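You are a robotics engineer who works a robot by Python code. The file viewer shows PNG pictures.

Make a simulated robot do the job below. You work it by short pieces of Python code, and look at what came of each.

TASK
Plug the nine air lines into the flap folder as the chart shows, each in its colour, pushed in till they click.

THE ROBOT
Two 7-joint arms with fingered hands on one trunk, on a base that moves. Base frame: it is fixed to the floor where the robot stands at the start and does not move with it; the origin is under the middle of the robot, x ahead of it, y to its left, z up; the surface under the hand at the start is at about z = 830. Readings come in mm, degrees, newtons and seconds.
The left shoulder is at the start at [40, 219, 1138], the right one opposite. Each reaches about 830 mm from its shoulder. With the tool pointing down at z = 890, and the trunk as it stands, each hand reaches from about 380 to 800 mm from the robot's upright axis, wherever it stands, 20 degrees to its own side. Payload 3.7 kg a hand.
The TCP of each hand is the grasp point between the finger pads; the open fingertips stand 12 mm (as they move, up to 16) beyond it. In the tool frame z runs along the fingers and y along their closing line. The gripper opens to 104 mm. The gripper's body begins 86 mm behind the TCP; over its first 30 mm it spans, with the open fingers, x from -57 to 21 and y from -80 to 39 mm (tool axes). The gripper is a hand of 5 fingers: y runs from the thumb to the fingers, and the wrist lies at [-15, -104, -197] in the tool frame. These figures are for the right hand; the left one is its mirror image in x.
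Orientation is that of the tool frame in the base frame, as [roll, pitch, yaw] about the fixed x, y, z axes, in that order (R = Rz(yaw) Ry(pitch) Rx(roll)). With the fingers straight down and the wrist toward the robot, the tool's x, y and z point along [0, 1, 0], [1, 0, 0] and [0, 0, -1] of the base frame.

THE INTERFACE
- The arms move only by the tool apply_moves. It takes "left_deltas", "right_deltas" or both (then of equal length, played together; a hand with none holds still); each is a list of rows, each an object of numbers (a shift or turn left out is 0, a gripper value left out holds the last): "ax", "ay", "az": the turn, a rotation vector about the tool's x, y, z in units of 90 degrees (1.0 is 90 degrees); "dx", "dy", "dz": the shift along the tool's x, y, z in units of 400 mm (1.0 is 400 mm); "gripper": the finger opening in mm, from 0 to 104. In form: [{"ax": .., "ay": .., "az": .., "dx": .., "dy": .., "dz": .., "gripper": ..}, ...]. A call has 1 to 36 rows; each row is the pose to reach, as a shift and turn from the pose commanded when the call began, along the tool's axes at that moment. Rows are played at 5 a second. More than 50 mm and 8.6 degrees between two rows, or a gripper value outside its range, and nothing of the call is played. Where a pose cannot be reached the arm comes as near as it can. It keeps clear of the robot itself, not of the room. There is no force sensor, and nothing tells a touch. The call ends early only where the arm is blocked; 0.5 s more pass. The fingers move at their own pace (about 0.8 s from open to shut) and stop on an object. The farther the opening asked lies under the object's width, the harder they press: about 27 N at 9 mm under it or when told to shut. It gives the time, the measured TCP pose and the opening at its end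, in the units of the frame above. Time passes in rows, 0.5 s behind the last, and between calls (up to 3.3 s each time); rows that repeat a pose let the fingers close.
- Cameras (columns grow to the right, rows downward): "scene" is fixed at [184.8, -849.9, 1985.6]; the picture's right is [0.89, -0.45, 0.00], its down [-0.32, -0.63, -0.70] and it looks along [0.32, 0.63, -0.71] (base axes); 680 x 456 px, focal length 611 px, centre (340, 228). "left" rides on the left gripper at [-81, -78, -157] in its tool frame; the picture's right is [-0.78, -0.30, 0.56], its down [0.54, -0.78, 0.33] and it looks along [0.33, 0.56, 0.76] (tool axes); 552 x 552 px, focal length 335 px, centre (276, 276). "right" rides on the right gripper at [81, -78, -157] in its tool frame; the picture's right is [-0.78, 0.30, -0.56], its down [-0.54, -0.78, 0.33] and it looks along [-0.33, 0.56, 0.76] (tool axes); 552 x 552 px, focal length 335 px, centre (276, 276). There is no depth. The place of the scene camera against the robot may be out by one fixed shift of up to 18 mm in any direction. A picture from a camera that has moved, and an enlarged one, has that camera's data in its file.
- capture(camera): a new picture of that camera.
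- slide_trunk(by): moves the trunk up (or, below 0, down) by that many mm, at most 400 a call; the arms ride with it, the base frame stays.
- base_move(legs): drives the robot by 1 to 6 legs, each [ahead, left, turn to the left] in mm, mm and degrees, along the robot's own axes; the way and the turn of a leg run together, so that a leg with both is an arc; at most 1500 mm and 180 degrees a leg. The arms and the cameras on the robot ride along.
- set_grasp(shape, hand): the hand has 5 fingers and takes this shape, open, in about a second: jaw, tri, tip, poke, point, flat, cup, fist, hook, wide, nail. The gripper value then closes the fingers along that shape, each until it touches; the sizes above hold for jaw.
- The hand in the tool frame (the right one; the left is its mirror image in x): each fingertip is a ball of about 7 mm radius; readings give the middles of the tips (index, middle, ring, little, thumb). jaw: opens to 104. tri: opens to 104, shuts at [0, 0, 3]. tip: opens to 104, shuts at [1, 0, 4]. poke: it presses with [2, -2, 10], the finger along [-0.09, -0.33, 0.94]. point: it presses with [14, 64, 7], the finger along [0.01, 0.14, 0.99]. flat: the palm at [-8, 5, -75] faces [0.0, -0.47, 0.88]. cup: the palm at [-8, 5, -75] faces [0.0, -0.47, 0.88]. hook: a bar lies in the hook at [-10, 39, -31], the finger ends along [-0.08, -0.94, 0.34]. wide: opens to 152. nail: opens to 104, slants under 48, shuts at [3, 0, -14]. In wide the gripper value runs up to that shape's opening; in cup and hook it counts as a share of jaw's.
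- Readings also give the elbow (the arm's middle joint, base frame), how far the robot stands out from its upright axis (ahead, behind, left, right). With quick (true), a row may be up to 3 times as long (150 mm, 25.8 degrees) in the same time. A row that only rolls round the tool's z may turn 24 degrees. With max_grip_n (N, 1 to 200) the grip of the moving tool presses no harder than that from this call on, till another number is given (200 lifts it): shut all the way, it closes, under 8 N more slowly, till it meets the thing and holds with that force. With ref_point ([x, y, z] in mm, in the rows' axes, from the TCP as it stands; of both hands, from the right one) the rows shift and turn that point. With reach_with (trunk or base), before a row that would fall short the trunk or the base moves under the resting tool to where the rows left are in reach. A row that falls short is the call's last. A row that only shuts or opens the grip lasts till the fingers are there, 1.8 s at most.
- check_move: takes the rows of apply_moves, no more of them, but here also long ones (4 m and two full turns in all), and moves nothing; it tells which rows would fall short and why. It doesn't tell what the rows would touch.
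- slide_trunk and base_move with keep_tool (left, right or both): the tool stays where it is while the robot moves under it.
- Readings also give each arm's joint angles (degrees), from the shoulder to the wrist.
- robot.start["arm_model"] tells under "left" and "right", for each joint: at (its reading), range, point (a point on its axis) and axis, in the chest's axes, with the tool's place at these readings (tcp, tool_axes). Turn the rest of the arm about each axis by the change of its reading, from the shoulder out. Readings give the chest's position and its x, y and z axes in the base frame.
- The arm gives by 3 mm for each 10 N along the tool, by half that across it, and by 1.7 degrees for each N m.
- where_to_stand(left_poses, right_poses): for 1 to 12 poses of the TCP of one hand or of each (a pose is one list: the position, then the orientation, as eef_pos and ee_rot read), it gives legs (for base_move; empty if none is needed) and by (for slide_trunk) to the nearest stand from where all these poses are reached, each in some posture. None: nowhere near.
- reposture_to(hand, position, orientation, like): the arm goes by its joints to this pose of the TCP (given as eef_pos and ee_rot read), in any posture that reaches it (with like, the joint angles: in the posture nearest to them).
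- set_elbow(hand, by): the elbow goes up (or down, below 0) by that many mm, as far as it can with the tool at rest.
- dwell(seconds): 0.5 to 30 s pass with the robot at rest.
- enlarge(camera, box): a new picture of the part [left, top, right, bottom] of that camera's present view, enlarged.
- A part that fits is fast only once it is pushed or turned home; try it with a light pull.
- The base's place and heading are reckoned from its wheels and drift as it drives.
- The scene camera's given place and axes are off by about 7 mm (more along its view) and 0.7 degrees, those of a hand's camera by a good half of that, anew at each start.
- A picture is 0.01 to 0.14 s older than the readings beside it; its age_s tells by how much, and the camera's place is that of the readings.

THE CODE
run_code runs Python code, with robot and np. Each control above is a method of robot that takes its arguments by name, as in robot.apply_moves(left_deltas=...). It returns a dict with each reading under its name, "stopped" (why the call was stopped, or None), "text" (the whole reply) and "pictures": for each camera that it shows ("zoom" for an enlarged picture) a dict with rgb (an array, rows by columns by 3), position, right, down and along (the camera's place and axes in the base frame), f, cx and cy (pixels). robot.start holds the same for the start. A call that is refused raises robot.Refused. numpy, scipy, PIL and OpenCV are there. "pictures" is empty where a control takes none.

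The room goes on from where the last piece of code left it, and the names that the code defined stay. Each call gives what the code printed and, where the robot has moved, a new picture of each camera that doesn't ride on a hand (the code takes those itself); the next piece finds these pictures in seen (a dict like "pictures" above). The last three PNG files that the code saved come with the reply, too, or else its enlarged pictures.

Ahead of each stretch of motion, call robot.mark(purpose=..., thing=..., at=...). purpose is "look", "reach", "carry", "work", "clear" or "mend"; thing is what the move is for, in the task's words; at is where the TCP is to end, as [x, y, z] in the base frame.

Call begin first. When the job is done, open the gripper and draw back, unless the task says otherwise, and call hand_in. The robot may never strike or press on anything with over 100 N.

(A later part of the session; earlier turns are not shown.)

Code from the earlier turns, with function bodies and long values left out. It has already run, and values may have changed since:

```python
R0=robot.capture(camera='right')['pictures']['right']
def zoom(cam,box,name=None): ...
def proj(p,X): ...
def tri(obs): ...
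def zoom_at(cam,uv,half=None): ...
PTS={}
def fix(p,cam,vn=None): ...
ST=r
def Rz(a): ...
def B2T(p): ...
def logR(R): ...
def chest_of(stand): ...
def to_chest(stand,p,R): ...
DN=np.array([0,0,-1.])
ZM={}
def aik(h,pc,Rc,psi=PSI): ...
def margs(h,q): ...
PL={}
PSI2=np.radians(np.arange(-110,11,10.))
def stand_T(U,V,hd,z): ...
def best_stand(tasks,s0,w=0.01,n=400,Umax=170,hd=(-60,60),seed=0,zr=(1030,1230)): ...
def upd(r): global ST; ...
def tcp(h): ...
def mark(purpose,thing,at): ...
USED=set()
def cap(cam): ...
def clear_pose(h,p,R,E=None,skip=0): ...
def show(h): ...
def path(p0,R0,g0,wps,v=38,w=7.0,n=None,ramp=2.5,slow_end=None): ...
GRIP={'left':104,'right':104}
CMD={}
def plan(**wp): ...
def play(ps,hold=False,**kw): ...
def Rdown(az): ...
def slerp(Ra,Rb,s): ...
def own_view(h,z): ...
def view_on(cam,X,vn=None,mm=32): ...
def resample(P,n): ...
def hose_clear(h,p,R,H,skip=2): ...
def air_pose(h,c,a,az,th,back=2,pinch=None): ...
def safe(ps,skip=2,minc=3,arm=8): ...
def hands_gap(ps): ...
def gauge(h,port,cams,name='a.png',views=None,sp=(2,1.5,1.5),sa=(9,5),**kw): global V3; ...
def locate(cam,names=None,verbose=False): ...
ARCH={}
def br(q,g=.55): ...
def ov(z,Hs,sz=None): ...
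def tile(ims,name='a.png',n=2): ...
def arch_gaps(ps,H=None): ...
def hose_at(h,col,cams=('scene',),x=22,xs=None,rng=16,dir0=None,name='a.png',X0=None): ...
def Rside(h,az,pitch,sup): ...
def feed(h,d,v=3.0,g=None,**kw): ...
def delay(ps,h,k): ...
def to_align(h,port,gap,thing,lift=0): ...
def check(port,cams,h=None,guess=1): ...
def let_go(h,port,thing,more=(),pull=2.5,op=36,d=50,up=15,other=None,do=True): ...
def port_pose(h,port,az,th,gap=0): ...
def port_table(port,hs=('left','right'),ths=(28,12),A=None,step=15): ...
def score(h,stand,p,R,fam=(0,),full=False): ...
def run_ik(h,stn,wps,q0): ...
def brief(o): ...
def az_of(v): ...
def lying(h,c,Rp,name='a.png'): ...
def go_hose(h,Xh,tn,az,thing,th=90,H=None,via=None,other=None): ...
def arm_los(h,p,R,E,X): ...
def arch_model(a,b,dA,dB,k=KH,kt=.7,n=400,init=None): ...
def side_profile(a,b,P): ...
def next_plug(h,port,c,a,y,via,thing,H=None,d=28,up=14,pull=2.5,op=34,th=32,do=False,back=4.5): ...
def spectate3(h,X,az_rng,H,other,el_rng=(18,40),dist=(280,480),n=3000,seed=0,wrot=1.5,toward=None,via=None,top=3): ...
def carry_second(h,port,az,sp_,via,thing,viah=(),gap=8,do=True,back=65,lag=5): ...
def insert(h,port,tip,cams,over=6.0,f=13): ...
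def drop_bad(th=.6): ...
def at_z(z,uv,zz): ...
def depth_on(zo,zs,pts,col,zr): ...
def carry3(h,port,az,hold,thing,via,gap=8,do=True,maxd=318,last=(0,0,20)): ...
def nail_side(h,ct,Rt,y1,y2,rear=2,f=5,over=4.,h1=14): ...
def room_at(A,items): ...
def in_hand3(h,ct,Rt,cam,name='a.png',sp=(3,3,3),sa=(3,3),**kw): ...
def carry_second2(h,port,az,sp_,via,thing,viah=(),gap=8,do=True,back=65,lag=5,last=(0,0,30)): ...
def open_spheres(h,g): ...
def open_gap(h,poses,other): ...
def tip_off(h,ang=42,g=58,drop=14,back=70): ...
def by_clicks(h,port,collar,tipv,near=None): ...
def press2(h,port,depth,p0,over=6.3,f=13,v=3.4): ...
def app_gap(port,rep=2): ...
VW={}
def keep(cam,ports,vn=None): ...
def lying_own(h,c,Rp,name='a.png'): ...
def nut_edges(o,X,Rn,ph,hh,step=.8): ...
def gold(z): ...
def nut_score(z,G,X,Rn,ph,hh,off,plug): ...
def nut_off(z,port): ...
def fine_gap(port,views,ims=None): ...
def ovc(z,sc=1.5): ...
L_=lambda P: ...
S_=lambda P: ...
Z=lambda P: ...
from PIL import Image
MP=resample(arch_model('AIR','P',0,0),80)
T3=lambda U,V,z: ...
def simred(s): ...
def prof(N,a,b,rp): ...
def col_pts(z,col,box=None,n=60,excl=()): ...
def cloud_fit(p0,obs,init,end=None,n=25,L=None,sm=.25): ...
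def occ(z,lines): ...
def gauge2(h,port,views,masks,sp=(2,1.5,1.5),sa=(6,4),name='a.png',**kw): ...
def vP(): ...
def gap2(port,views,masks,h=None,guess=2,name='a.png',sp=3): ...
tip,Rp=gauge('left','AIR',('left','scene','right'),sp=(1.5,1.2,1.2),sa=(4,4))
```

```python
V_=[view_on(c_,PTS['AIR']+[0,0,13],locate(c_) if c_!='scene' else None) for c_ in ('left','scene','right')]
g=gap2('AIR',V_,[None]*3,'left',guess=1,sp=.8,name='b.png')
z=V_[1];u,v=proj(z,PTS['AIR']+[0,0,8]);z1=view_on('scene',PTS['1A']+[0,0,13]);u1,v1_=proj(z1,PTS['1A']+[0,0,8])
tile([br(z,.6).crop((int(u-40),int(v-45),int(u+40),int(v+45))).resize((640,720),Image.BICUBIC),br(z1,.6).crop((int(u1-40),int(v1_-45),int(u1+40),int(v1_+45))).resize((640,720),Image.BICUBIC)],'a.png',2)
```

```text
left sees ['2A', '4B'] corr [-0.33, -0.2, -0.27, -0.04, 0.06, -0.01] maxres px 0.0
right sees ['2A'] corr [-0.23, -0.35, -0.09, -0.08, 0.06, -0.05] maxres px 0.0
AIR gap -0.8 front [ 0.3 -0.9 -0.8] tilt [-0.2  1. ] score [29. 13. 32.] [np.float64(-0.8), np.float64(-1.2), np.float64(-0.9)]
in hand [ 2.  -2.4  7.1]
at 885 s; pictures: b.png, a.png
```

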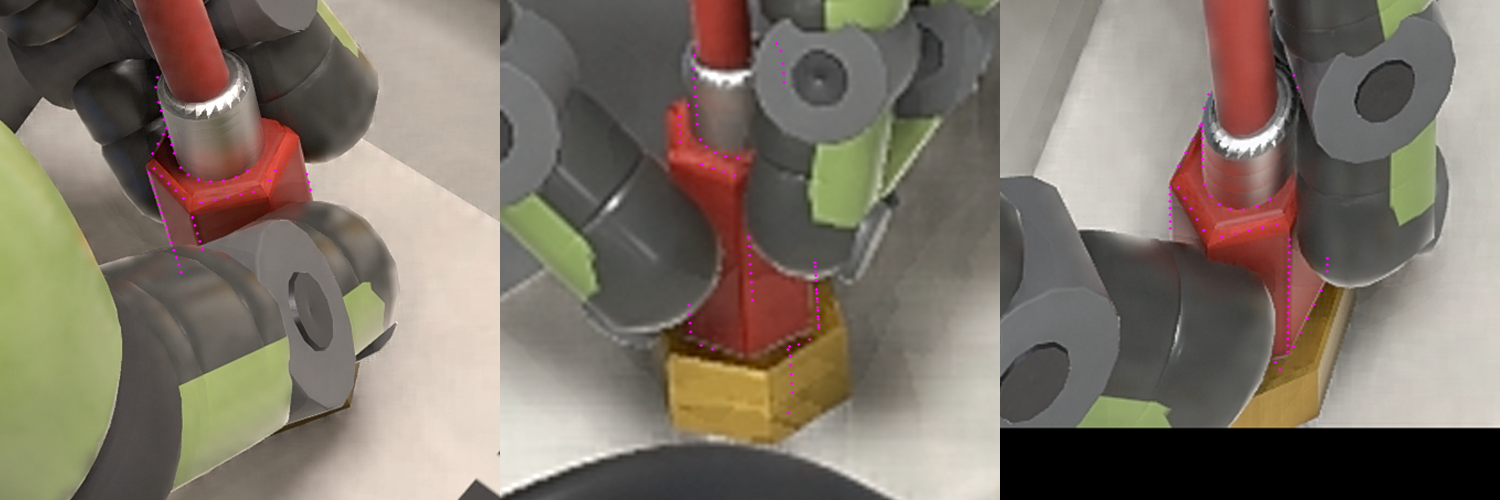

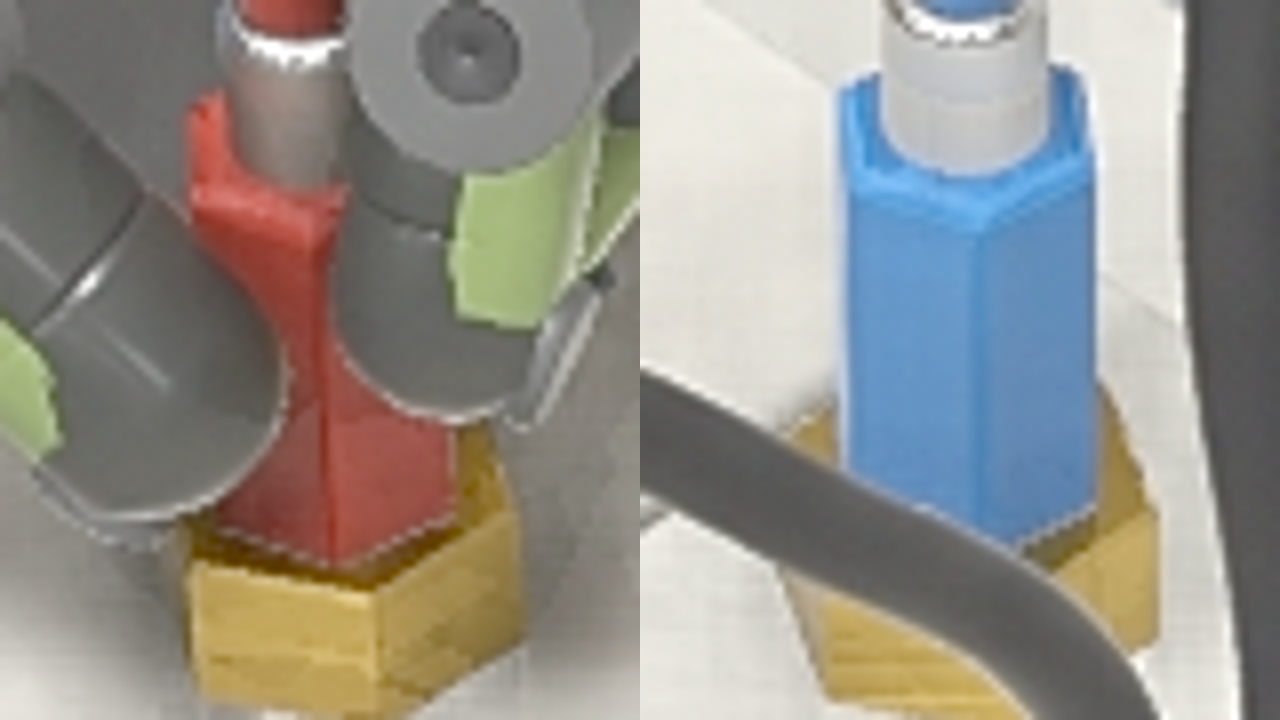

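```python
USED.add('AIR');p,R=tcp('left');Rq=Rdown(-95)
ps=let_go('left','AIR','red line AIR-P',more=[(T3(715,250,975),slerp(R,Rq,.35),40,32),(T3(805,325,985),Rq,40,32)],d=42,up=16)
ims=[]
for n_ in ('AIR','P'):
    VW[n_]=[];keep('right',[n_]);keep('left',[n_])
    if n_=='AIR': keep('scene',[n_])
    print(n_,fine_gap(n_,VW[n_],ims))
tile(ims,'a.png',4);tile([ovc(fix(cap('left'),'left')),ovc(fix(cap('right'),'right'))],'b.png',2)
```

```text
left 21 rows {'table': 74, 'board': 13, 'chart': 129, 'wall': 183, 'plugs': 85} arm 186 q [ 101.   63. -115.   70.  137.  -63.  -75.] elbow [ 578.  567. 1244.] margin 6 max j2 78
194 {}
left t 893.7 tcp [805.6 324.1 986.4] gap 37.9 q [ 68.  63. -63.  71. 111. -76. -64.] elbow [ 574.3  572.4 1170.9] chest z 1223.2
   err [ 0.6 -0.9  1.4] [0.1 0.2 0.1]
right sees ['2A'] corr [0.01, 0.16, -0.01, 0.04, -0.0, 0.02] maxres px 0.0
left sees ['K1'] corr [-0.05, -0.12, 0.18, -0.05, 0.01, -0.0] maxres px 0.0
AIR kept left 347
AIR kept scene 1645
AIR front [[-0.21, 0.25, -0.13], [-0.21, 0.1, -0.16], [-0.19, 0.25, -0.14]] tilt [ 1.3 -1.2] [82. 76.]
AIR -0.127912712485454
right sees ['2A'] corr [0.01, 0.16, -0.01, 0.04, -0.0, 0.02] maxres px 0.0
left sees ['K1'] corr [-0.05, -0.12, 0.18, -0.05, 0.01, -0.0] maxres px 0.0
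P kept left 420
P front [[0.07, -0.38, -0.56], [0.07, -0.43, -0.58], [0.02, -1.1, -1.12]] tilt [-0.9  0.1] [87.]
P -0.5571232854756545
at 894 s; pictures: scene, a.png, b.png
```

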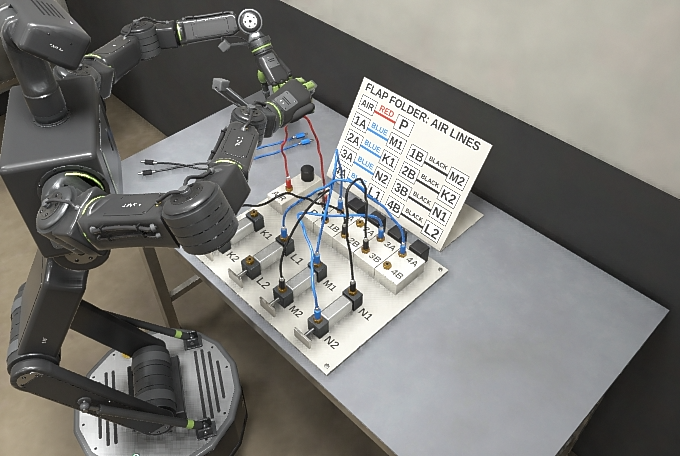

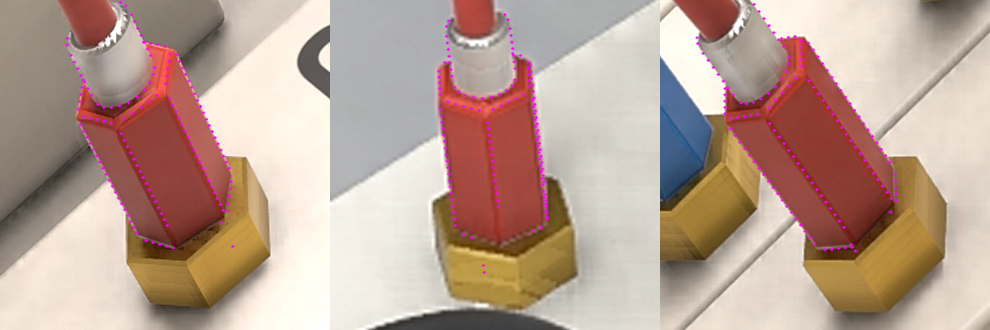

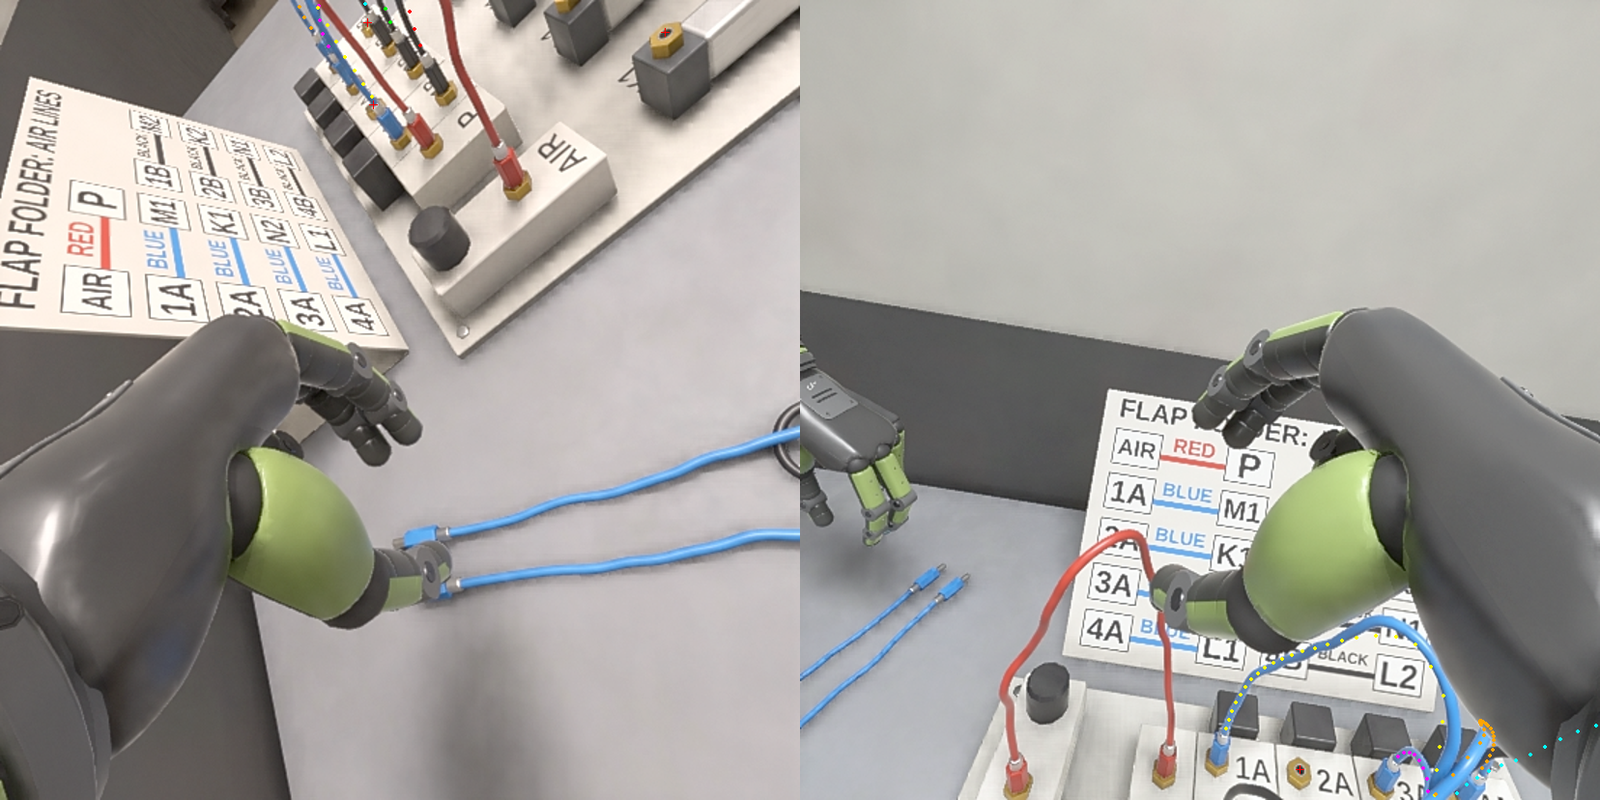

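```python
fr_=fix(cap('right'),'right');fl_=fix(cap('left'),'left');zs_=fix(zoom('scene',[240,100,405,210]),'scene')
A0,B0=PTS['AIR']+[0,0,40],PTS['P']+[0,0,40]
obs=[(zs_,col_pts(zs_,'red',(150,60,380,310),60)),(fr_,col_pts(fr_,'red',(130,355,265,515),60)),(fl_,col_pts(fl_,'red',(200,0,345,75),30))]
Hred=cloud_fit(A0,obs,MP,end=B0);ARCH['P']=resample(np.vstack([A0-[0,0,4],Hred,B0-[0,0,4]]),80);tile([ov(zs_,[Hred]),ov(fr_,[Hred])],'a.png',2)
def fore_gap(h,p,R,E,A):
    w=p+R@ZM[h]['wt'];F=np.array([E+(w-E)*k for k in np.linspace(0,1,12)]);return int(np.linalg.norm(F[:,None]-A[None],axis=2).min()-50)
for th in (12,28,44):
    print(th,[(t,hose_clear('left',*port_pose('left','2A',t,th),ARCH['P'],0)[0],hose_clear('left',*port_pose('left','2A',t,th),np.vstack(list(ARCH.values())),0),min(clear_pose('left',*port_pose('left','2A',t,th),skip=2).items(),key=lambda a:a[1])) for t in (-165,-180,-195,-210)])
port_table('K1',hs=('left',),ths=(28,))
```

```text
cost 32 [[668, 113, 923], [667, 117, 963], [661, 118, 1002], [660, 107, 1040], [658, 91, 1077], [652, 81, 1115], [670, 60, 1141], [690, 39, 1117], [698, 29, 1079], [700, 21, 1040], [699, 12, 1001], [697, 5, 961], [694, 0, 921]]
12 [(-165, -15, (-15, 18), ('plugs', 19)), (-180, 13, (8, 7), ('plugs', 17)), (-195, 23, (16, 3), ('plugs', 22)), (-210, 19, (19, 19), ('plugs', 21))]
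28 [(-165, 20, (8, 6), ('plugs', 18)), (-180, 33, (15, 3), ('plugs', 18)), (-195, 45, (12, 3), ('plugs', 17)), (-210, 63, (16, 3), ('plugs', 17))]
44 [(-165, 34, (13, 6), ('board', 8)), (-180, 59, (20, 3), ('chart', 4)), (-195, 83, (12, 3), ('chart', -14)), (-210, 92, (10, 3), ('chart', -23))]
K1 left 28 -210:-26 -195:-7 -180:18 -165:31 -150:34 -135:49 -120:69 -105:66 -90:54 -75:44 -60:34 -45:16 -30:-1 -15:-18 0:-28 15:-44
at 894 s; pictures: a.png
```

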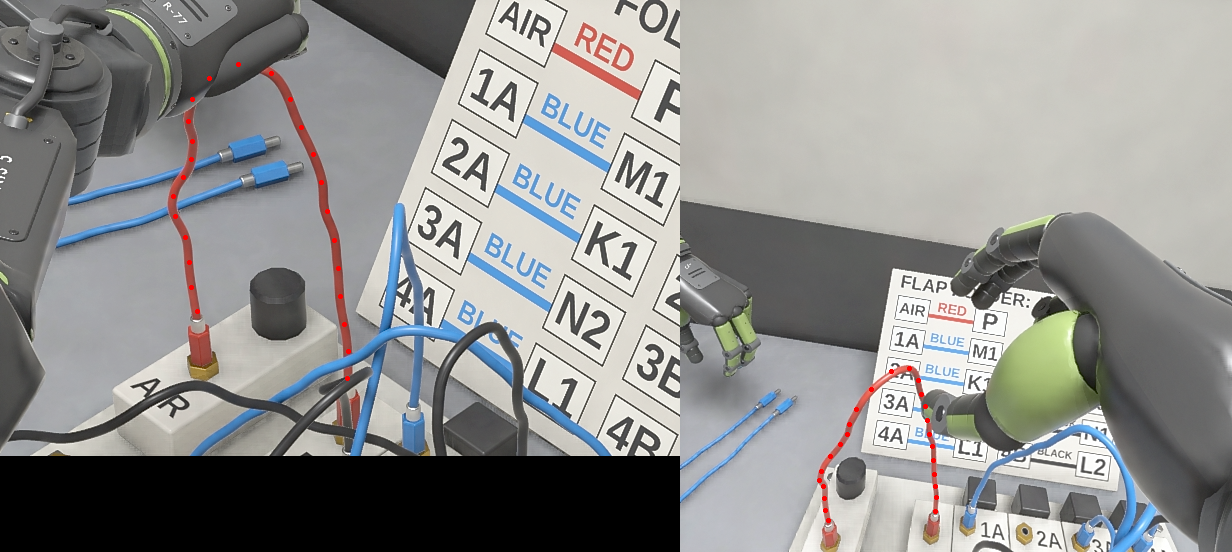

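```python
def elbows(h,s,p,R,A):
    stn=stand_T(*s);pc,Rc=to_chest(stn,p,R);a=aik(h,pc,Rc,PSI2)
    if a is None: return None
    Q,E=a;c,Rb=chest_of(stn);Ew=E@Rb.T+c;mg=margs(h,Q[0]);return [(int(Ew[i,2]),int(mg[i]),fore_gap(h,p,R,Ew[i],A)) for i in range(len(E)) if mg[i]>5 and Q[0,i,1]<95 and Ew[i,2]>1000][::2]
cB,RB_=PL['BC1'];pk=(cB+[0,0,-14],Rdown(az_of(RB_[:,0])-90))
for s in [(170,235,-55,1170),(170,235,-60,1200),(170,235,-65,1200),(170,200,-60,1170),(170,150,-55,1226),(170,235,-62,1150)]:
    stn=stand_T(*s);pc,Rc=to_chest(stn,*pk);print(s,'pick',int(score('left',stn,*pk)),int(np.linalg.norm(pc+Rc@ZM['left']['wt']-ZM['left']['S'])),'K1',[int(score('left',stn,*port_pose('left','K1',t,28))) for t in (-135,-150,-165,-180)])
    for t,th in [(-180,28),(-190,28),(-195,12),(-180,44)]: print('    2A',t,th,int(score('left',stn,*port_pose('left','2A',t,th))),elbows('left',s,*port_pose('left','2A',t,th),ARCH['P']))
```

```text
(170, 235, -55, 1170) pick 10 590 K1 [-99, 3, 10, 18]
    2A -180 28 26 [(1156, 13, 32), (1117, 35, 33), (1078, 46, 29), (1044, 37, 11), (1019, 28, -10), (1005, 20, -38), (1005, 14, -30)]
    2A -190 28 10 [(1144, 10, 20), (1118, 31, 22), (1091, 35, 13), (1068, 30, -1), (1050, 24, -19), (1041, 18, -38), (1041, 13, -39)]
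    2A -195 12 35 [(1173, 23, 12), (1129, 45, 13), (1085, 45, 9), (1047, 35, 0), (1018, 25, -24), (1003, 17, -38), (1003, 11, -40)]
    2A -180 44 0 [(1105, 10, 10), (1092, 19, 6), (1080, 19, 0), (1070, 19, -7), (1064, 19, -16), (1062, 19, -25)]
(170, 235, -60, 1200) pick 7 594 K1 [-99, 3, 10, 17]
    2A -180 28 33 [(1174, 14, 36), (1132, 37, 36), (1089, 49, 33), (1052, 39, 14), (1024, 29, -9), (1009, 20, -38), (1009, 13, -27)]
    2A -190 28 17 [(1164, 11, 28), (1132, 32, 28), (1100, 40, 24), (1071, 32, 5), (1051, 24, -17), (1039, 17, -39), (1039, 12, -34)]
    2A -195 12 43 [(1191, 25, 17), (1144, 47, 17), (1096, 48, 12), (1054, 37, 3), (1023, 26, -23), (1007, 17, -39), (1007, 11, -43)]
    2A -180 44 5 [(1124, 11, 28), (1103, 29, 22), (1083, 29, 12), (1067, 28, -1), (1057, 22, -16), (1053, 17, -31)]
(170, 235, -65, 1200) pick 8 592 K1 [-99, 1, 8, 15]
    2A -180 28 43 [(1179, 15, 40), (1131, 38, 39), (1084, 49, 35), (1042, 38, 17), (1011, 28, -10)]
    2A -190 28 27 [(1171, 12, 35), (1132, 34, 35), (1093, 41, 31), (1059, 32, 9), (1033, 22, -16), (1020, 14, -38), (1020, 8, -24)]
    2A -195 12 46 [(1196, 26, 21), (1143, 48, 20), (1091, 48, 14), (1045, 36, 5), (1011, 25, -23)]
    2A -180 44 14 [(1128, 12, 45), (1098, 32, 36), (1070, 35, 21), (1047, 27, 3), (1032, 20, -21), (1027, 13, -43)]
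(170, 200, -60, 1170) pick 8 592 K1 [-99, -99, 0, 13]
    2A -180 28 46 [(1168, 15, 40), (1117, 38, 39), (1066, 46, 35), (1021, 35, 15)]
    2A -190 28 34 [(1161, 13, 36), (1117, 34, 37), (1074, 38, 30), (1036, 29, 7), (1007, 19, -21)]
    2A -195 12 45 [(1185, 26, 20), (1129, 47, 20), (1073, 45, 14), (1024, 32, 3)]
    2A -180 44 22 [(1117, 12, 48), (1081, 33, 38), (1047, 33, 22), (1019, 25, 0), (1001, 16, -29)]
(170, 150, -55, 1226) pick -99 624 K1 [0, 6, 12, 18]
    2A -180 28 48 [(1193, 16, 35), (1144, 38, 34), (1095, 48, 29), (1052, 37, 5), (1020, 26, -23), (1003, 15, -35), (1003, 7, -28)]
    2A -190 28 33 [(1186, 14, 30), (1144, 35, 30), (1102, 40, 24), (1066, 30, 0), (1039, 20, -30), (1024, 11, -33)]
    2A -195 12 47 [(1210, 27, 18), (1156, 49, 16), (1101, 47, 9), (1053, 35, -3), (1018, 23, -36)]
    2A -180 44 17 [(1141, 13, 38), (1110, 33, 27), (1080, 33, 10), (1055, 25, -10), (1039, 17, -35), (1034, 10, -32)]
(170, 235, -62, 1150) pick 17 579 K1 [-99, -99, -6, 12]
    2A -180 28 44 [(1156, 15, 40), (1108, 37, 39), (1059, 46, 36), (1016, 35, 19)]
    2A -190 28 27 [(1148, 12, 35), (1108, 33, 37), (1068, 38, 29), (1033, 29, 9), (1007, 20, -17)]
    2A -195 12 45 [(1172, 25, 19), (1120, 46, 19), (1067, 44, 15), (1021, 32, 6)]
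    2A -180 44 17 [(1105, 11, 45), (1073, 32, 37), (1042, 33, 24), (1017, 25, 3), (1001, 18, -22)]
at 894 s; pictures: none, as the robot has not moved
```

```python
tK=('left',[port_pose('left','K1',t,28) for t in (-135,-150,-165,-172)],(0,));t2=('left',[port_pose('left','2A',t,28) for t in (-178,)],(0,));t2b=('left',[port_pose('left','2A',t,42) for t in (-168,)],(0,));tP=('left',[pk],(0,))
for tasks in ([tK,t2],[tK,t2,t2b],[tK,t2,tP]):
    s,sc=best_stand(tasks,(170,230,-50,1226),n=260,hd=(-65,0),zr=(1130,1228));print(s.round(),sc)
for s in [(170,235,-60,1180),(170,235,-50,1226),(150,180,-50,1226),(170,200,-45,1226)]:
    print(s,[(t,)+tuple(np.round(x).tolist() if x is not None else None for x in score('left',stand_T(*s),*port_pose('left','K1',t,28),full=True)) for t in (-150,-170)],int(score('left',stand_T(*s),*port_pose('left','2A',-178,28))))
```

```text
[ 170. -112.  -22. 1222.] [35. 38.]
[  91.   22.  -56. 1214.] [24. 36. 26.]
[ 166.  281.  -57. 1146.] [16. 17. 17.]
(170, 235, -60, 1180) [(-150, 2.0, [-50.0, 59.0, 31.0, 142.0, 61.0, -47.0, 40.0]), (-170, 11.0, [-41.0, 64.0, 27.0, 133.0, 87.0, -51.0, 9.0])] 40
(170, 235, -50, 1226) [(-150, 11.0, [84.0, 81.0, -123.0, 133.0, 29.0, -22.0, 83.0]), (-170, 21.0, [88.0, 78.0, -123.0, 123.0, 95.0, -19.0, 8.0])] 10
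(150, 180, -50, 1226) [(-150, 12.0, [-53.0, 77.0, 20.0, 132.0, 65.0, -26.0, 35.0]), (-170, 21.0, [-27.0, 73.0, 3.0, 123.0, 96.0, -42.0, -7.0])] 20
(170, 200, -45, 1226) [(-150, 12.0, [85.0, 81.0, -123.0, 132.0, 38.0, -20.0, 71.0]), (-170, 22.0, [89.0, 77.0, -123.0, 122.0, 103.0, -21.0, -2.0])] 12
at 894 s; pictures: none, as the robot has not moved
```

```python
def Rfl(az,pt): return Rside('left',az,pt,180)
azB=az_of(RB_[:,0]);print(az_of(Rfl(azB,70)[:,1]))
def simblue(s,azl=-60,X=(580,170),tl=-160,azr=45,tilt=20):
    stn=stand_T(*s);print(s);Rk=Rfl(azB,90-tilt);pkp=cB+Rk[:,2]*14;Xl=T3(X[0],X[1],965)
    wl=[(pkp+[0,0,45],Rk),(pkp,Rk),(T3(860,320,1100),Rfl(azB,35)),(T3(820,300,1380),Rfl((azB+azl)/2,25)),(T3(*X,1455),Rfl(azl,25))]
    o=run_ik('left',stn,wl,ST['left_joint angles']);print(' L',brief(o),o[-1][0].round(),o[-1][4].round())
    wl=[(T3(X[0]+40,X[1]+130,1400),slerp(Rfl(azl,25),air_pose('left',Xl,DN,tl,30,4)[1],.3)),air_pose('left',Xl+T3(60,50,40),DN,tl,30,4),air_pose('left',Xl,DN,tl,30,4),port_pose('left','K1',tl,30)]
    o=run_ik('left',stn,wl,o[-1][0]);print(' L',brief(o),o[-1][0].round(),'2A',int(score('left',stn,*port_pose('left','2A',-180,28))))
    wr=[(T3(*X,1315),Rside('right',azr,10,0)),(T3(*X,1315),Rside('right',azr,10,55)),(T3(560,70,1215),Rside('right',38,5,60))]
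    o=run_ik('right',stn,wr,ST['right_joint angles']);print(' R',brief(o),[a[4].round().tolist() for a in o],o[0][0].round(),o[-1][0].round())
for s in [(167,231,-28.5,1165),(167,231,-28.5,1226),(170,180,-50,1226),(140,170,-52,1200)]: simblue(s)
```

```text
-109.7
(167, 231, -28.5, 1165)
 L [61,40,E1080] [47,35,E1063] [77,43,E1143] [77,23,E1238] [53,24,E1281] [115.  43. -39.  85. 121. -85. -73.] [ 593.  485. 1281.]
 L [58,16,E1254] [74,18,E1140] [69,27,E1126] [64,27,E1090] [ 67.  54. -82. 116.  88. -42.  23.] 2A -99
 R [40,1,E1322] [17,1 ERR,E1180] [3,1 ERR,E1049] [[292.0, -179.0, 1322.0], [403.0, -72.0, 1180.0], [355.0, -130.0, 1050.0]] [120.  19. -80. 123.  43. -71. 171.] [  65.    3.  -28.  126.   49. -114.  171.]
(167, 231, -28.5, 1226)
 L [61,31,E1118] [40,12,E1106] [78,31,E1193] [78,31,E1252] [61,31,E1296] [105.  50. -37.  99. 123. -78. -73.] [ 598.  516. 1297.]
 L [68,24,E1271] [78,26,E1181] [68,30,E1164] [62,30,E1120] [ 59.  52. -83. 111.  85. -37.  18.] 2A -99
 R [40,1,E1321] [16,1 ERR,E1180] [6,1,E1059] [[323.0, -185.0, 1321.0], [400.0, -73.0, 1181.0], [323.0, -132.0, 1059.0]] [107.  17. -80. 129.  31. -78. 171.] [  55.    7.  -32.  132.   43. -109.  170.]
(170, 180, -50, 1226)
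 L [86,5,E1195] [82,2,E1163] [86,1 ERR,E1157] [84,1,E1230] [98,5,E1275] [-53.  98. 133. 106. 133. -88. -66.] [ 630.  459. 1276.]
 L [96,4,E1239] [84,1,E1161] [62,1,E1159] [85,1,E1204] [-65.  85.  27. 130.  87. -19.  13.] 2A 27
 R [39,1,E1328] [-9,1 ERR,E1239] [-10,1,E1096] [[270.0, -172.0, 1329.0], [317.0, -127.0, 1240.0], [265.0, -161.0, 1097.0]] [108.  -9. -79. 114.  29. -67. 171.] [ 63. -10. -52. 117.  43. -95. 171.]
(140, 170, -52, 1200)
 L [87,7,E1167] [81,4,E1134] [87,1 ERR,E1132] [93,3,E1230] [102,8,E1264] [-50. 102. 135.  96. 130. -97. -67.] [ 613.  420. 1264.]
 L [100,1 ERR,E1240] [123,1,E1217] [116,19,E1222] [112,15,E1208] [  69.   99. -103.  128.  109.  -22.   -6.] 2A 23
 R [39,4,E1320] [-14,1 ERR,E1285] [-14,1,E1109] [[239.0, -159.0, 1320.0], [269.0, -131.0, 1285.0], [247.0, -165.0, 1110.0]] [112. -14. -78. 103.  33. -61. 168.] [ 70. -15. -53. 107.  47. -90. 171.]
at 894 s; pictures: none, as the robot has not moved
```

```python
TM=np.array([-2.4,0,-14.]);Rk=Rfl(azB,70);hv=cB-RB_[:,0]*2+[0,0,47]-Rk@TM
pr,Rr=tcp('right');print('right after sinking',hose_clear('right',pr-[0,0,58],Rr,np.vstack(list(ARCH.values())),0))
if hose_clear('right',pr-[0,0,58],Rr,np.vstack(list(ARCH.values())),0)[0]>15:
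    mark('reach','blue line 2A-K1',hv);upd(robot.slide_trunk(by=-55));upd(robot.set_grasp(shape='nail',hand='left'));GRIP['left']=ST['left_finger_gap'];CMD.clear()
    ps=plan(left=[(hv+T3(-8,2,20),Rk,30,26),(hv,Rk,26,16)]);ok=safe(ps)
    if ok:
        play(ps);print(ST['left_fingertips']);ct,Rt=lying_own('left',cB,RB_,name='b.png');ct2,Rt2=lying('left',cB,RB_);p,R=tcp('left');print('plug by hand',B2T(p+R@ct2),'table fit',B2T(cB))
```

```text
right after sinking (52, 0)
left 8 rows {'table': 44, 'board': 133, 'chart': 142, 'wall': 136, 'plugs': 196} arm 191 q [  65.   50.  -60.   44.  112.  -71. -106.] elbow [ 596.  508. 1084.] margin 38 max j2 61
left t 898.4 tcp [892.9 312.8 862.7] gap 27.9 q [  64.   50.  -59.   46.  110.  -70. -104.] elbow [ 591.3  510.2 1082.5] chest z 1168.4
   err [1.3 0.4 0.2] [0.3 0.1 0.4]
[[-2.4, 19.7, -14.6], [9.1, -3.9, -46.9], [24.7, -6.9, -56.9], [35.6, -8.6, -62.2], [-1.0, -21.9, -15.1]]
own [-16.9   1.1  32.2] expected [-17.6   0.9  30.7] [87.] roll 53.0
in hand [-17.1   0.8  31.7] theta 69.0 ay 0.1 | pinch is back -5.7 off-axis 32.8 side 0.8 score [86.  6.] off [[-0.0, 0.0, 0.0], [0.7, 0.1, 0.0]]
    {'index': [-2.8, -48.5, 18.9], 'middle': [-3.8, -82.7, -4.7], 'thumb': [-1.8, -49.4, -22.7]}
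plug by hand [887.7 314.  827.1] table fit [886.9 314.2 827.8]
at 898 s; pictures: scene, b.png, a.png
```

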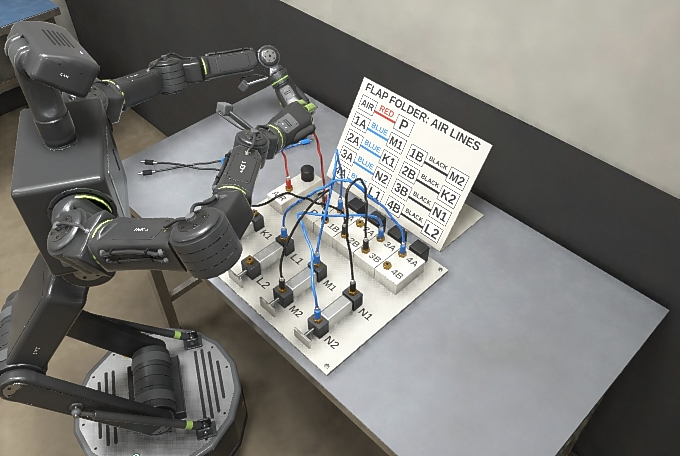

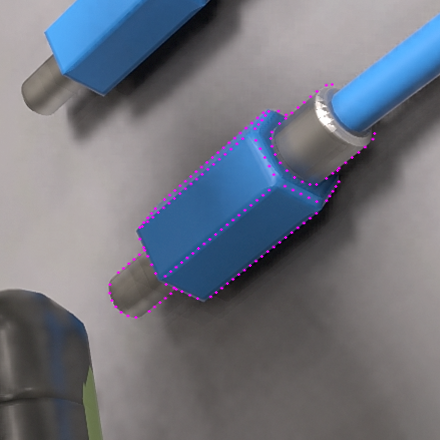

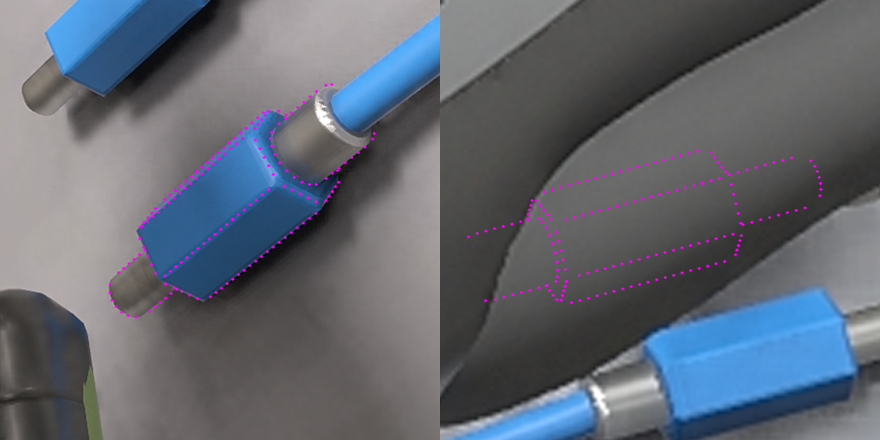

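```python
def nail_world(h,cw,aw,y1,y2,rear=2,f=5,over=4.,h1=14):
    p,R=tcp(h);T=np.array(ST[h+'_fingertips']);m=(T[0]+T[4])/2;m[1]=0;tg=cw-aw*rear+[0,0,over-6.7];q0=tg-R@m;y=R[:,1]
    a=q0+y*y1+[0,0,h1-over];q=q0+y*y2;g=GRIP[h]
    rows=[(p+(a-p)*s,R,g) for s in (.2,.55,.85,1)]+[(a+(q-a)*s,R,g) for s in (.35,.7,1)]+[(q,R,0)]
    play({h:rows},hold=True,max_grip_n=f);T=ST[h+'_fingertips'];print(T[0],T[4]);return q,R
cw=(p+R@ct2+cB)/2;cw[2]=827.3;mark('reach','blue line 2A-K1',cB);q,R=nail_world('left',cw,RB_[:,0],-5,-15)
T=np.array(ST['left_fingertips']);w=T[0,1]-T[4,1];print('apart',w)
if 22<w<31:
    mark('carry','blue line 2A-K1',T3(640,215,1470));play({'left':[(q+[0,0,z_],R,0) for z_ in (3,6,10,17,25,33,41,47)]});T=np.array(ST['left_fingertips']);print(T[0],T[4])
tile([zoom_at('left',proj(own_view('left',R0),np.array([0,0,-12.])),70),zoom_at('right',proj(fix(cap('right'),'right'),cB+[0,0,30]),50)],'a.png',2)
```

```text
left t 900.9 tcp [895.7 323.4 815.5] gap 19.1 q [  61.   46.  -56.   35.  111.  -70. -114.] elbow [ 592.7  490.4 1063.8] chest z 1168.2
   err [-1.  -3.4  4.2] [-0.5 -0.3 -0.3]
[-2.7, 15.1, -13.5] [-1.6, -15.8, -14.5]
apart 30.9
left t 903.3 tcp [897.1 325.9 859.4] gap 9.7 q [  64.   50.  -59.   43.  111.  -71. -107.] elbow [ 595.6  510.5 1082.2] chest z 1168.1
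   err [ 0.5 -0.9  1.1] [-0.1 -0.2 -0.2]
[ -3.9  11.9 -14.7] [ -3.5 -13.6 -14.9]
at 904 s; pictures: scene, a.png
```

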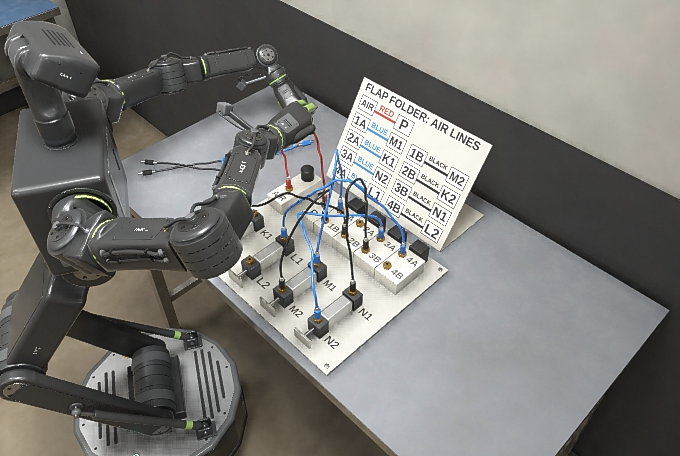

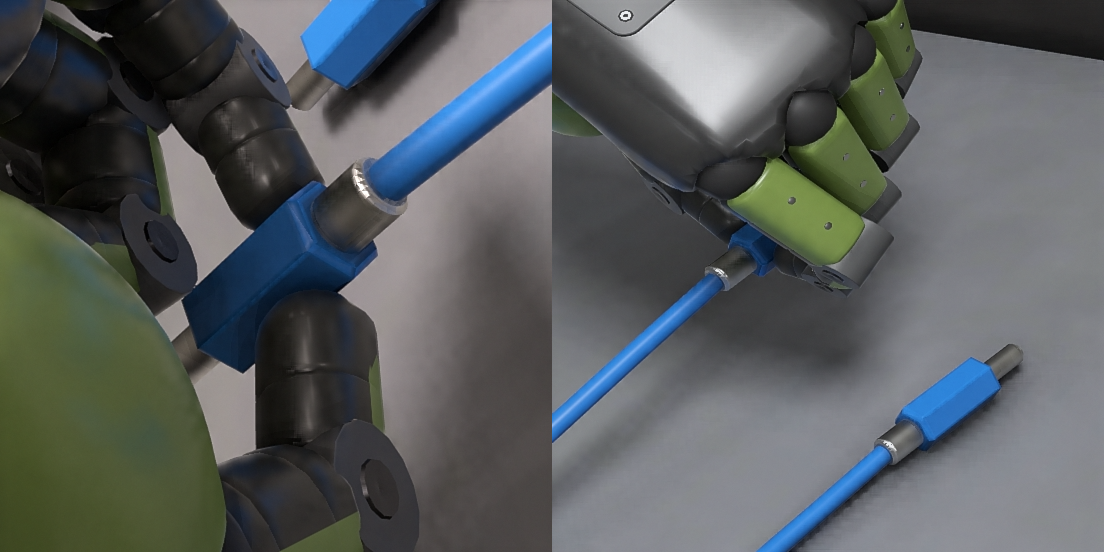

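```python
upd(robot.slide_trunk(by=55));CMD.clear();p,R=tcp('left');show('left');print(ST['left_fingertips'][0],ST['left_fingertips'][4])
N=29;sz=prof(N,0,18,3);s1=prof(N,0,13,3);s2=prof(N,13,29,6.5);r1=prof(N,0,10,2);r2=prof(N,8,27,4)
A1=T3(862,298,0);A2=T3(640,222,0);R1=Rfl(azB,24);rowsL=[]
for i in range(N):
    P=p*[1,1,0]+(A1-p*[1,1,0])*s1[i]+(A2-A1)*s2[i]+[0,0,p[2]+(1468-p[2])*sz[i]];rowsL.append((P,Rz(-40*r2[i])@slerp(R,R1,r1[i]),0))
pr=path(*tcp('right'),GRIP['right'],[(T3(545,130,1335),Rside('right',38,12,0),36)],n=16);ps={'left':rowsL,'right':[(*tcp('right'),GRIP['right'])]*(N-16)+pr}
ok=safe(ps);print(hands_gap(ps),arch_gaps(ps),max(np.linalg.norm(a[0]-b[0]) for a,b in zip(rowsL,rowsL[1:])),max(np.degrees(np.linalg.norm(logR(a[1]@b[1].T))) for a,b in zip(rowsL,rowsL[1:])))
if ok and hands_gap(ps)>30:
    mark('carry','blue line 2A-K1',rowsL[-1][0]);play(ps);print(ST['left_fingertips'][0],ST['left_fingertips'][4])
    tile([cap('left'),cap('right')],'a.png',2)
```

```text
left t 904.8 tcp [895.5 327.6 911.5] gap 9.7 q [  65.   51.  -60.   43.  112.  -71. -107.] elbow [ 595.3  514.9 1139.6] chest z 1219.5
[-3.9, 11.9, -14.7] [-1.8, -14.3, -13.9]
left 29 rows {'table': 99, 'board': 173, 'chart': 159, 'wall': 138, 'plugs': 244} arm 223 q [106.  53. -36.  85. 126. -88. -85.] elbow [ 593.  527. 1291.] margin 21 max j2 77
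right 29 rows {'table': 385, 'board': 333, 'chart': 354, 'wall': 426, 'plugs': 287} arm 344 q [113.  21. -75. 134.  42. -87. 171.] elbow [ 297. -200. 1344.] margin 1 max j2 40
150 {} 37.531828462822595 5.737613887148452
left t 912.5 tcp [ 639.2  223.8 1470.4] gap 8.6 q [106.  53. -36.  85. 126. -87. -84.] elbow [ 591.1  528.6 1293.6] chest z 1221.4
   err [-0.8  1.8  2.4] [-0.1 -0.3  0.1]
right t 912.5 tcp [ 544.5  129.7 1335.9] gap 36.8 q [104.  19. -67. 135.  38. -93. 164.] elbow [ 320.3 -199.1 1307.5] chest z 1221.4
   err [-0.5 -0.3  0.9] [ 0.4 -0.1 -0. ]
[-3.7, 10.6, -14.2] [-2.7, -13.0, -14.7]
at 913 s; pictures: scene, a.png
```

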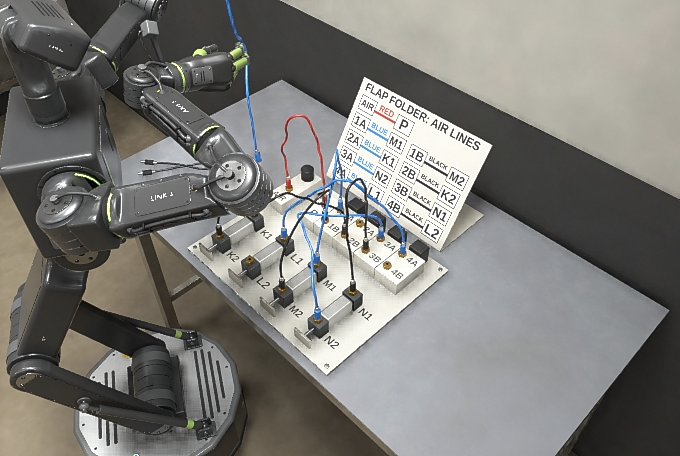

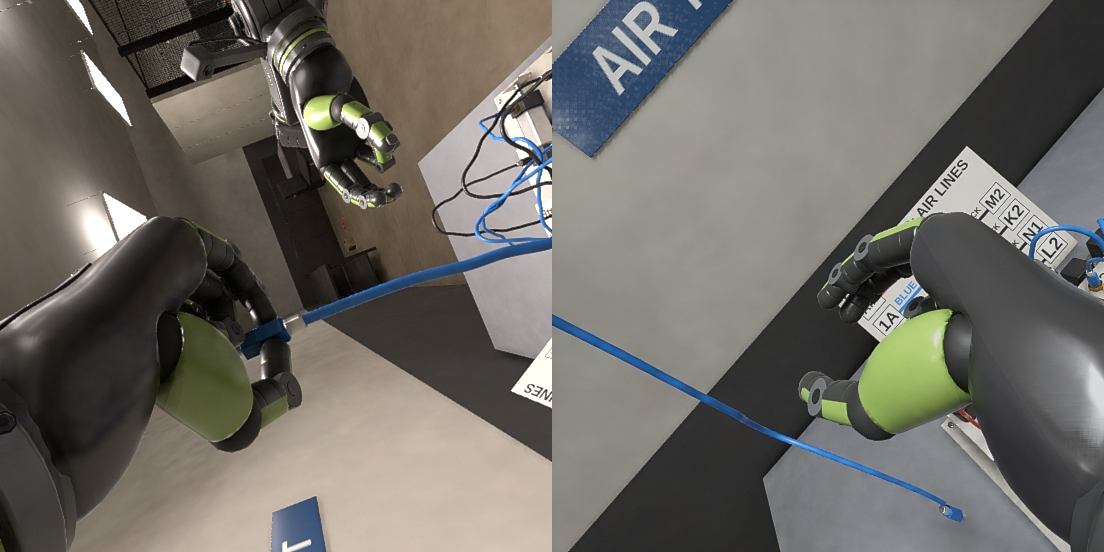

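```python
for _ in range(1): pass
fl_,fr_=fix(cap('left'),'left'),fix(cap('right'),'right');zs_=fix(zoom('scene',[120,0,375,170]),'scene');p,R=tcp('left');p0=p+R@np.array([-29,-1,-9.])
Ps=col_pts(zs_,'blue',(270,0,395,410),400);Pr=col_pts(fr_,'blue',(0,300,392,520),400);Cs=Ps[Ps[:,1].argmax()];Cr=Pr[Pr[:,0].argmax()];C,e=tri([(zs_,*Cs),(fr_,*Cr)]);print(Cs,Cr,B2T(C),e)
obs=[(zs_,Ps[:50]),(fr_,Pr[:50]),(fl_,col_pts(fl_,'blue',(305,243,552,325),30))]
H=cloud_fit(p0,obs,np.array([p0,T3(645,235,1330),T3(680,260,1230),T3(640,225,1130),C]),end=None)
tile([ov(zs_,[H]),ov(fl_,[H]),ov(fr_,[H])],'a.png',3)
Hs=resample(H,483);print([B2T(Hs[i]).round().tolist() for i in (80,112,140,241,482)])
```

```text
[332.5 405.5] [391.5 488.5] [615.7 206.8 986.5] [10.5, 10.5]
cost 683 [[631, 237, 1446], [634, 236, 1405], [637, 238, 1364], [639, 238, 1322], [647, 238, 1281], [643, 239, 1240], [636, 228, 1201], [609, 205, 1183], [622, 166, 1188], [611, 197, 1164], [600, 199, 1127], [586, 186, 1090], [570, 169, 1056]]
[[637.0, 238.0, 1364.0], [638.0, 238.0, 1331.0], [642.0, 239.0, 1303.0], [636.0, 229.0, 1202.0], [570.0, 169.0, 1056.0]]
at 917 s; pictures: a.png
```

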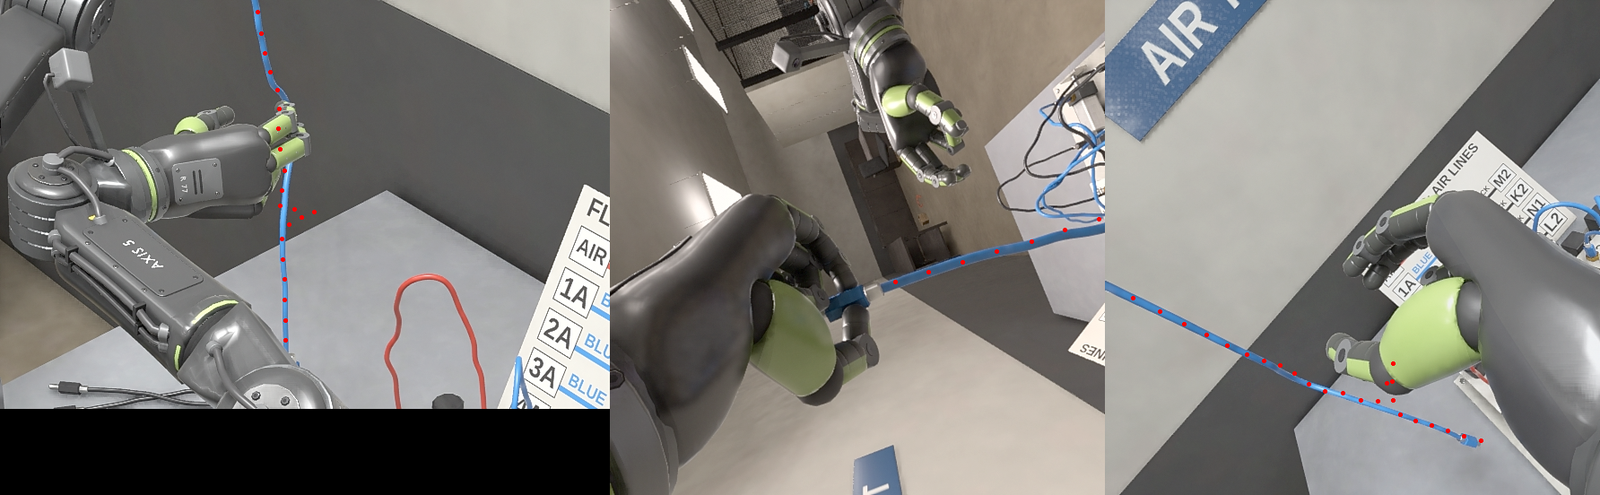

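```python
fl_,fr_=fix(cap('left'),'left'),fix(cap('right'),'right');zs_=fix(zoom('scene',[120,0,375,170]),'scene')
Ps=col_pts(zs_,'blue',(270,0,345,392),600);Pr=col_pts(fr_,'blue',(0,300,388,530),600,excl=[(230,300,392,430)]);Cs=Ps[Ps[:,1].argmax()];Cr=Pr[Pr[:,0].argmax()];C,e=tri([(zs_,*Cs),(fr_,*Cr)]);print(Cs,Cr,B2T(C),e)
obs=[(zs_,Ps[:50]),(fr_,Pr[:50]),(fl_,col_pts(fl_,'blue',(305,248,552,325),30))]
H=cloud_fit(p0,obs,np.array([p0,T3(645,240,1330),T3(685,275,1230),T3(640,230,1130),C]),end=C-[0,0,5])
tile([ov(zs_,[H]),ov(fl_,[H]),ov(fr_,[H])],'a.png',3)
Hs=resample(H,483);print([B2T(Hs[i]).round().tolist() for i in (80,112,140,241,482)])
```

```text
[308.5 375.5] [387.5 512.5] [ 593.3  219.2 1022.3] [2.3, 2.3]
cost 23 [[631, 239, 1452], [633, 236, 1412], [637, 240, 1372], [642, 245, 1333], [647, 250, 1293], [667, 261, 1260], [675, 266, 1223], [657, 255, 1189], [631, 239, 1163], [611, 226, 1131], [599, 217, 1094], [588, 212, 1055], [593, 219, 1017]]
[[637.0, 240.0, 1372.0], [640.0, 244.0, 1341.0], [643.0, 246.0, 1313.0], [675.0, 266.0, 1223.0], [593.0, 219.0, 1017.0]]
at 921 s; pictures: a.png
```

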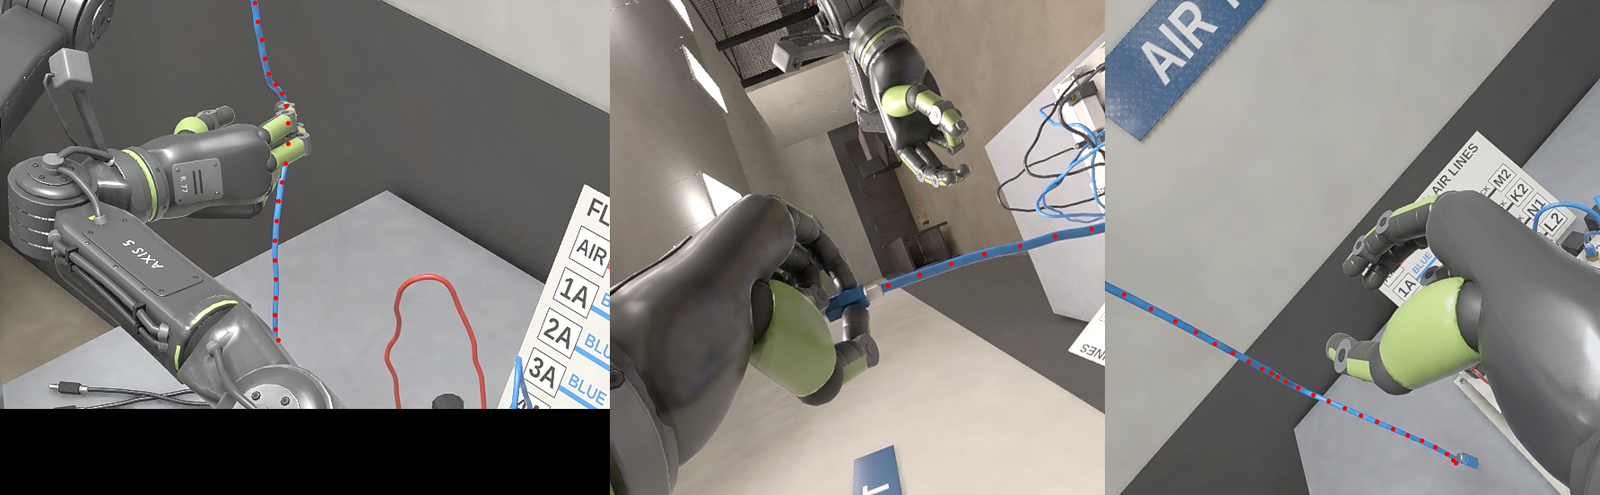

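```python
Xh=Hs[112];tn=Hs[127]-Hs[97];tn/=np.linalg.norm(tn);print(B2T(Xh),B2T(tn*100))
go_hose('right',Xh,tn,42,'blue line 2A-K1',th=84,H=H)
xt,dh=hose_at('right','blue',cams=('scene','left'))
```

```text
[ 640.2  243.7 1341. ] [ 13.6   9.4 -98.6]
right 10 rows {'table': 426, 'board': 374, 'chart': 396, 'wall': 417, 'plugs': 329} arm 271 q [ 95.  -3. -76. 112.   8. -83. 171.] elbow [ 394.  -99. 1255.] margin 1 max j2 17
103 {} [142, 125, 99, 77, 58, 44, 32, 23, 18, 17]
right t 925.9 tcp [ 638.   240.5 1340.8] gap 32.8 q [ 95.  -3. -76. 113.   8. -84. 171.] elbow [ 395.8 -100.9 1255. ] chest z 1223.8
   err [-0.3 -1.5 -0. ] [-0.3  0.1 -0.3]
hose at y,z [-0.9  4.2] slopes [ 0.  -0.1] score [53. 52. 36.]
at 926 s; pictures: scene, a.png
```

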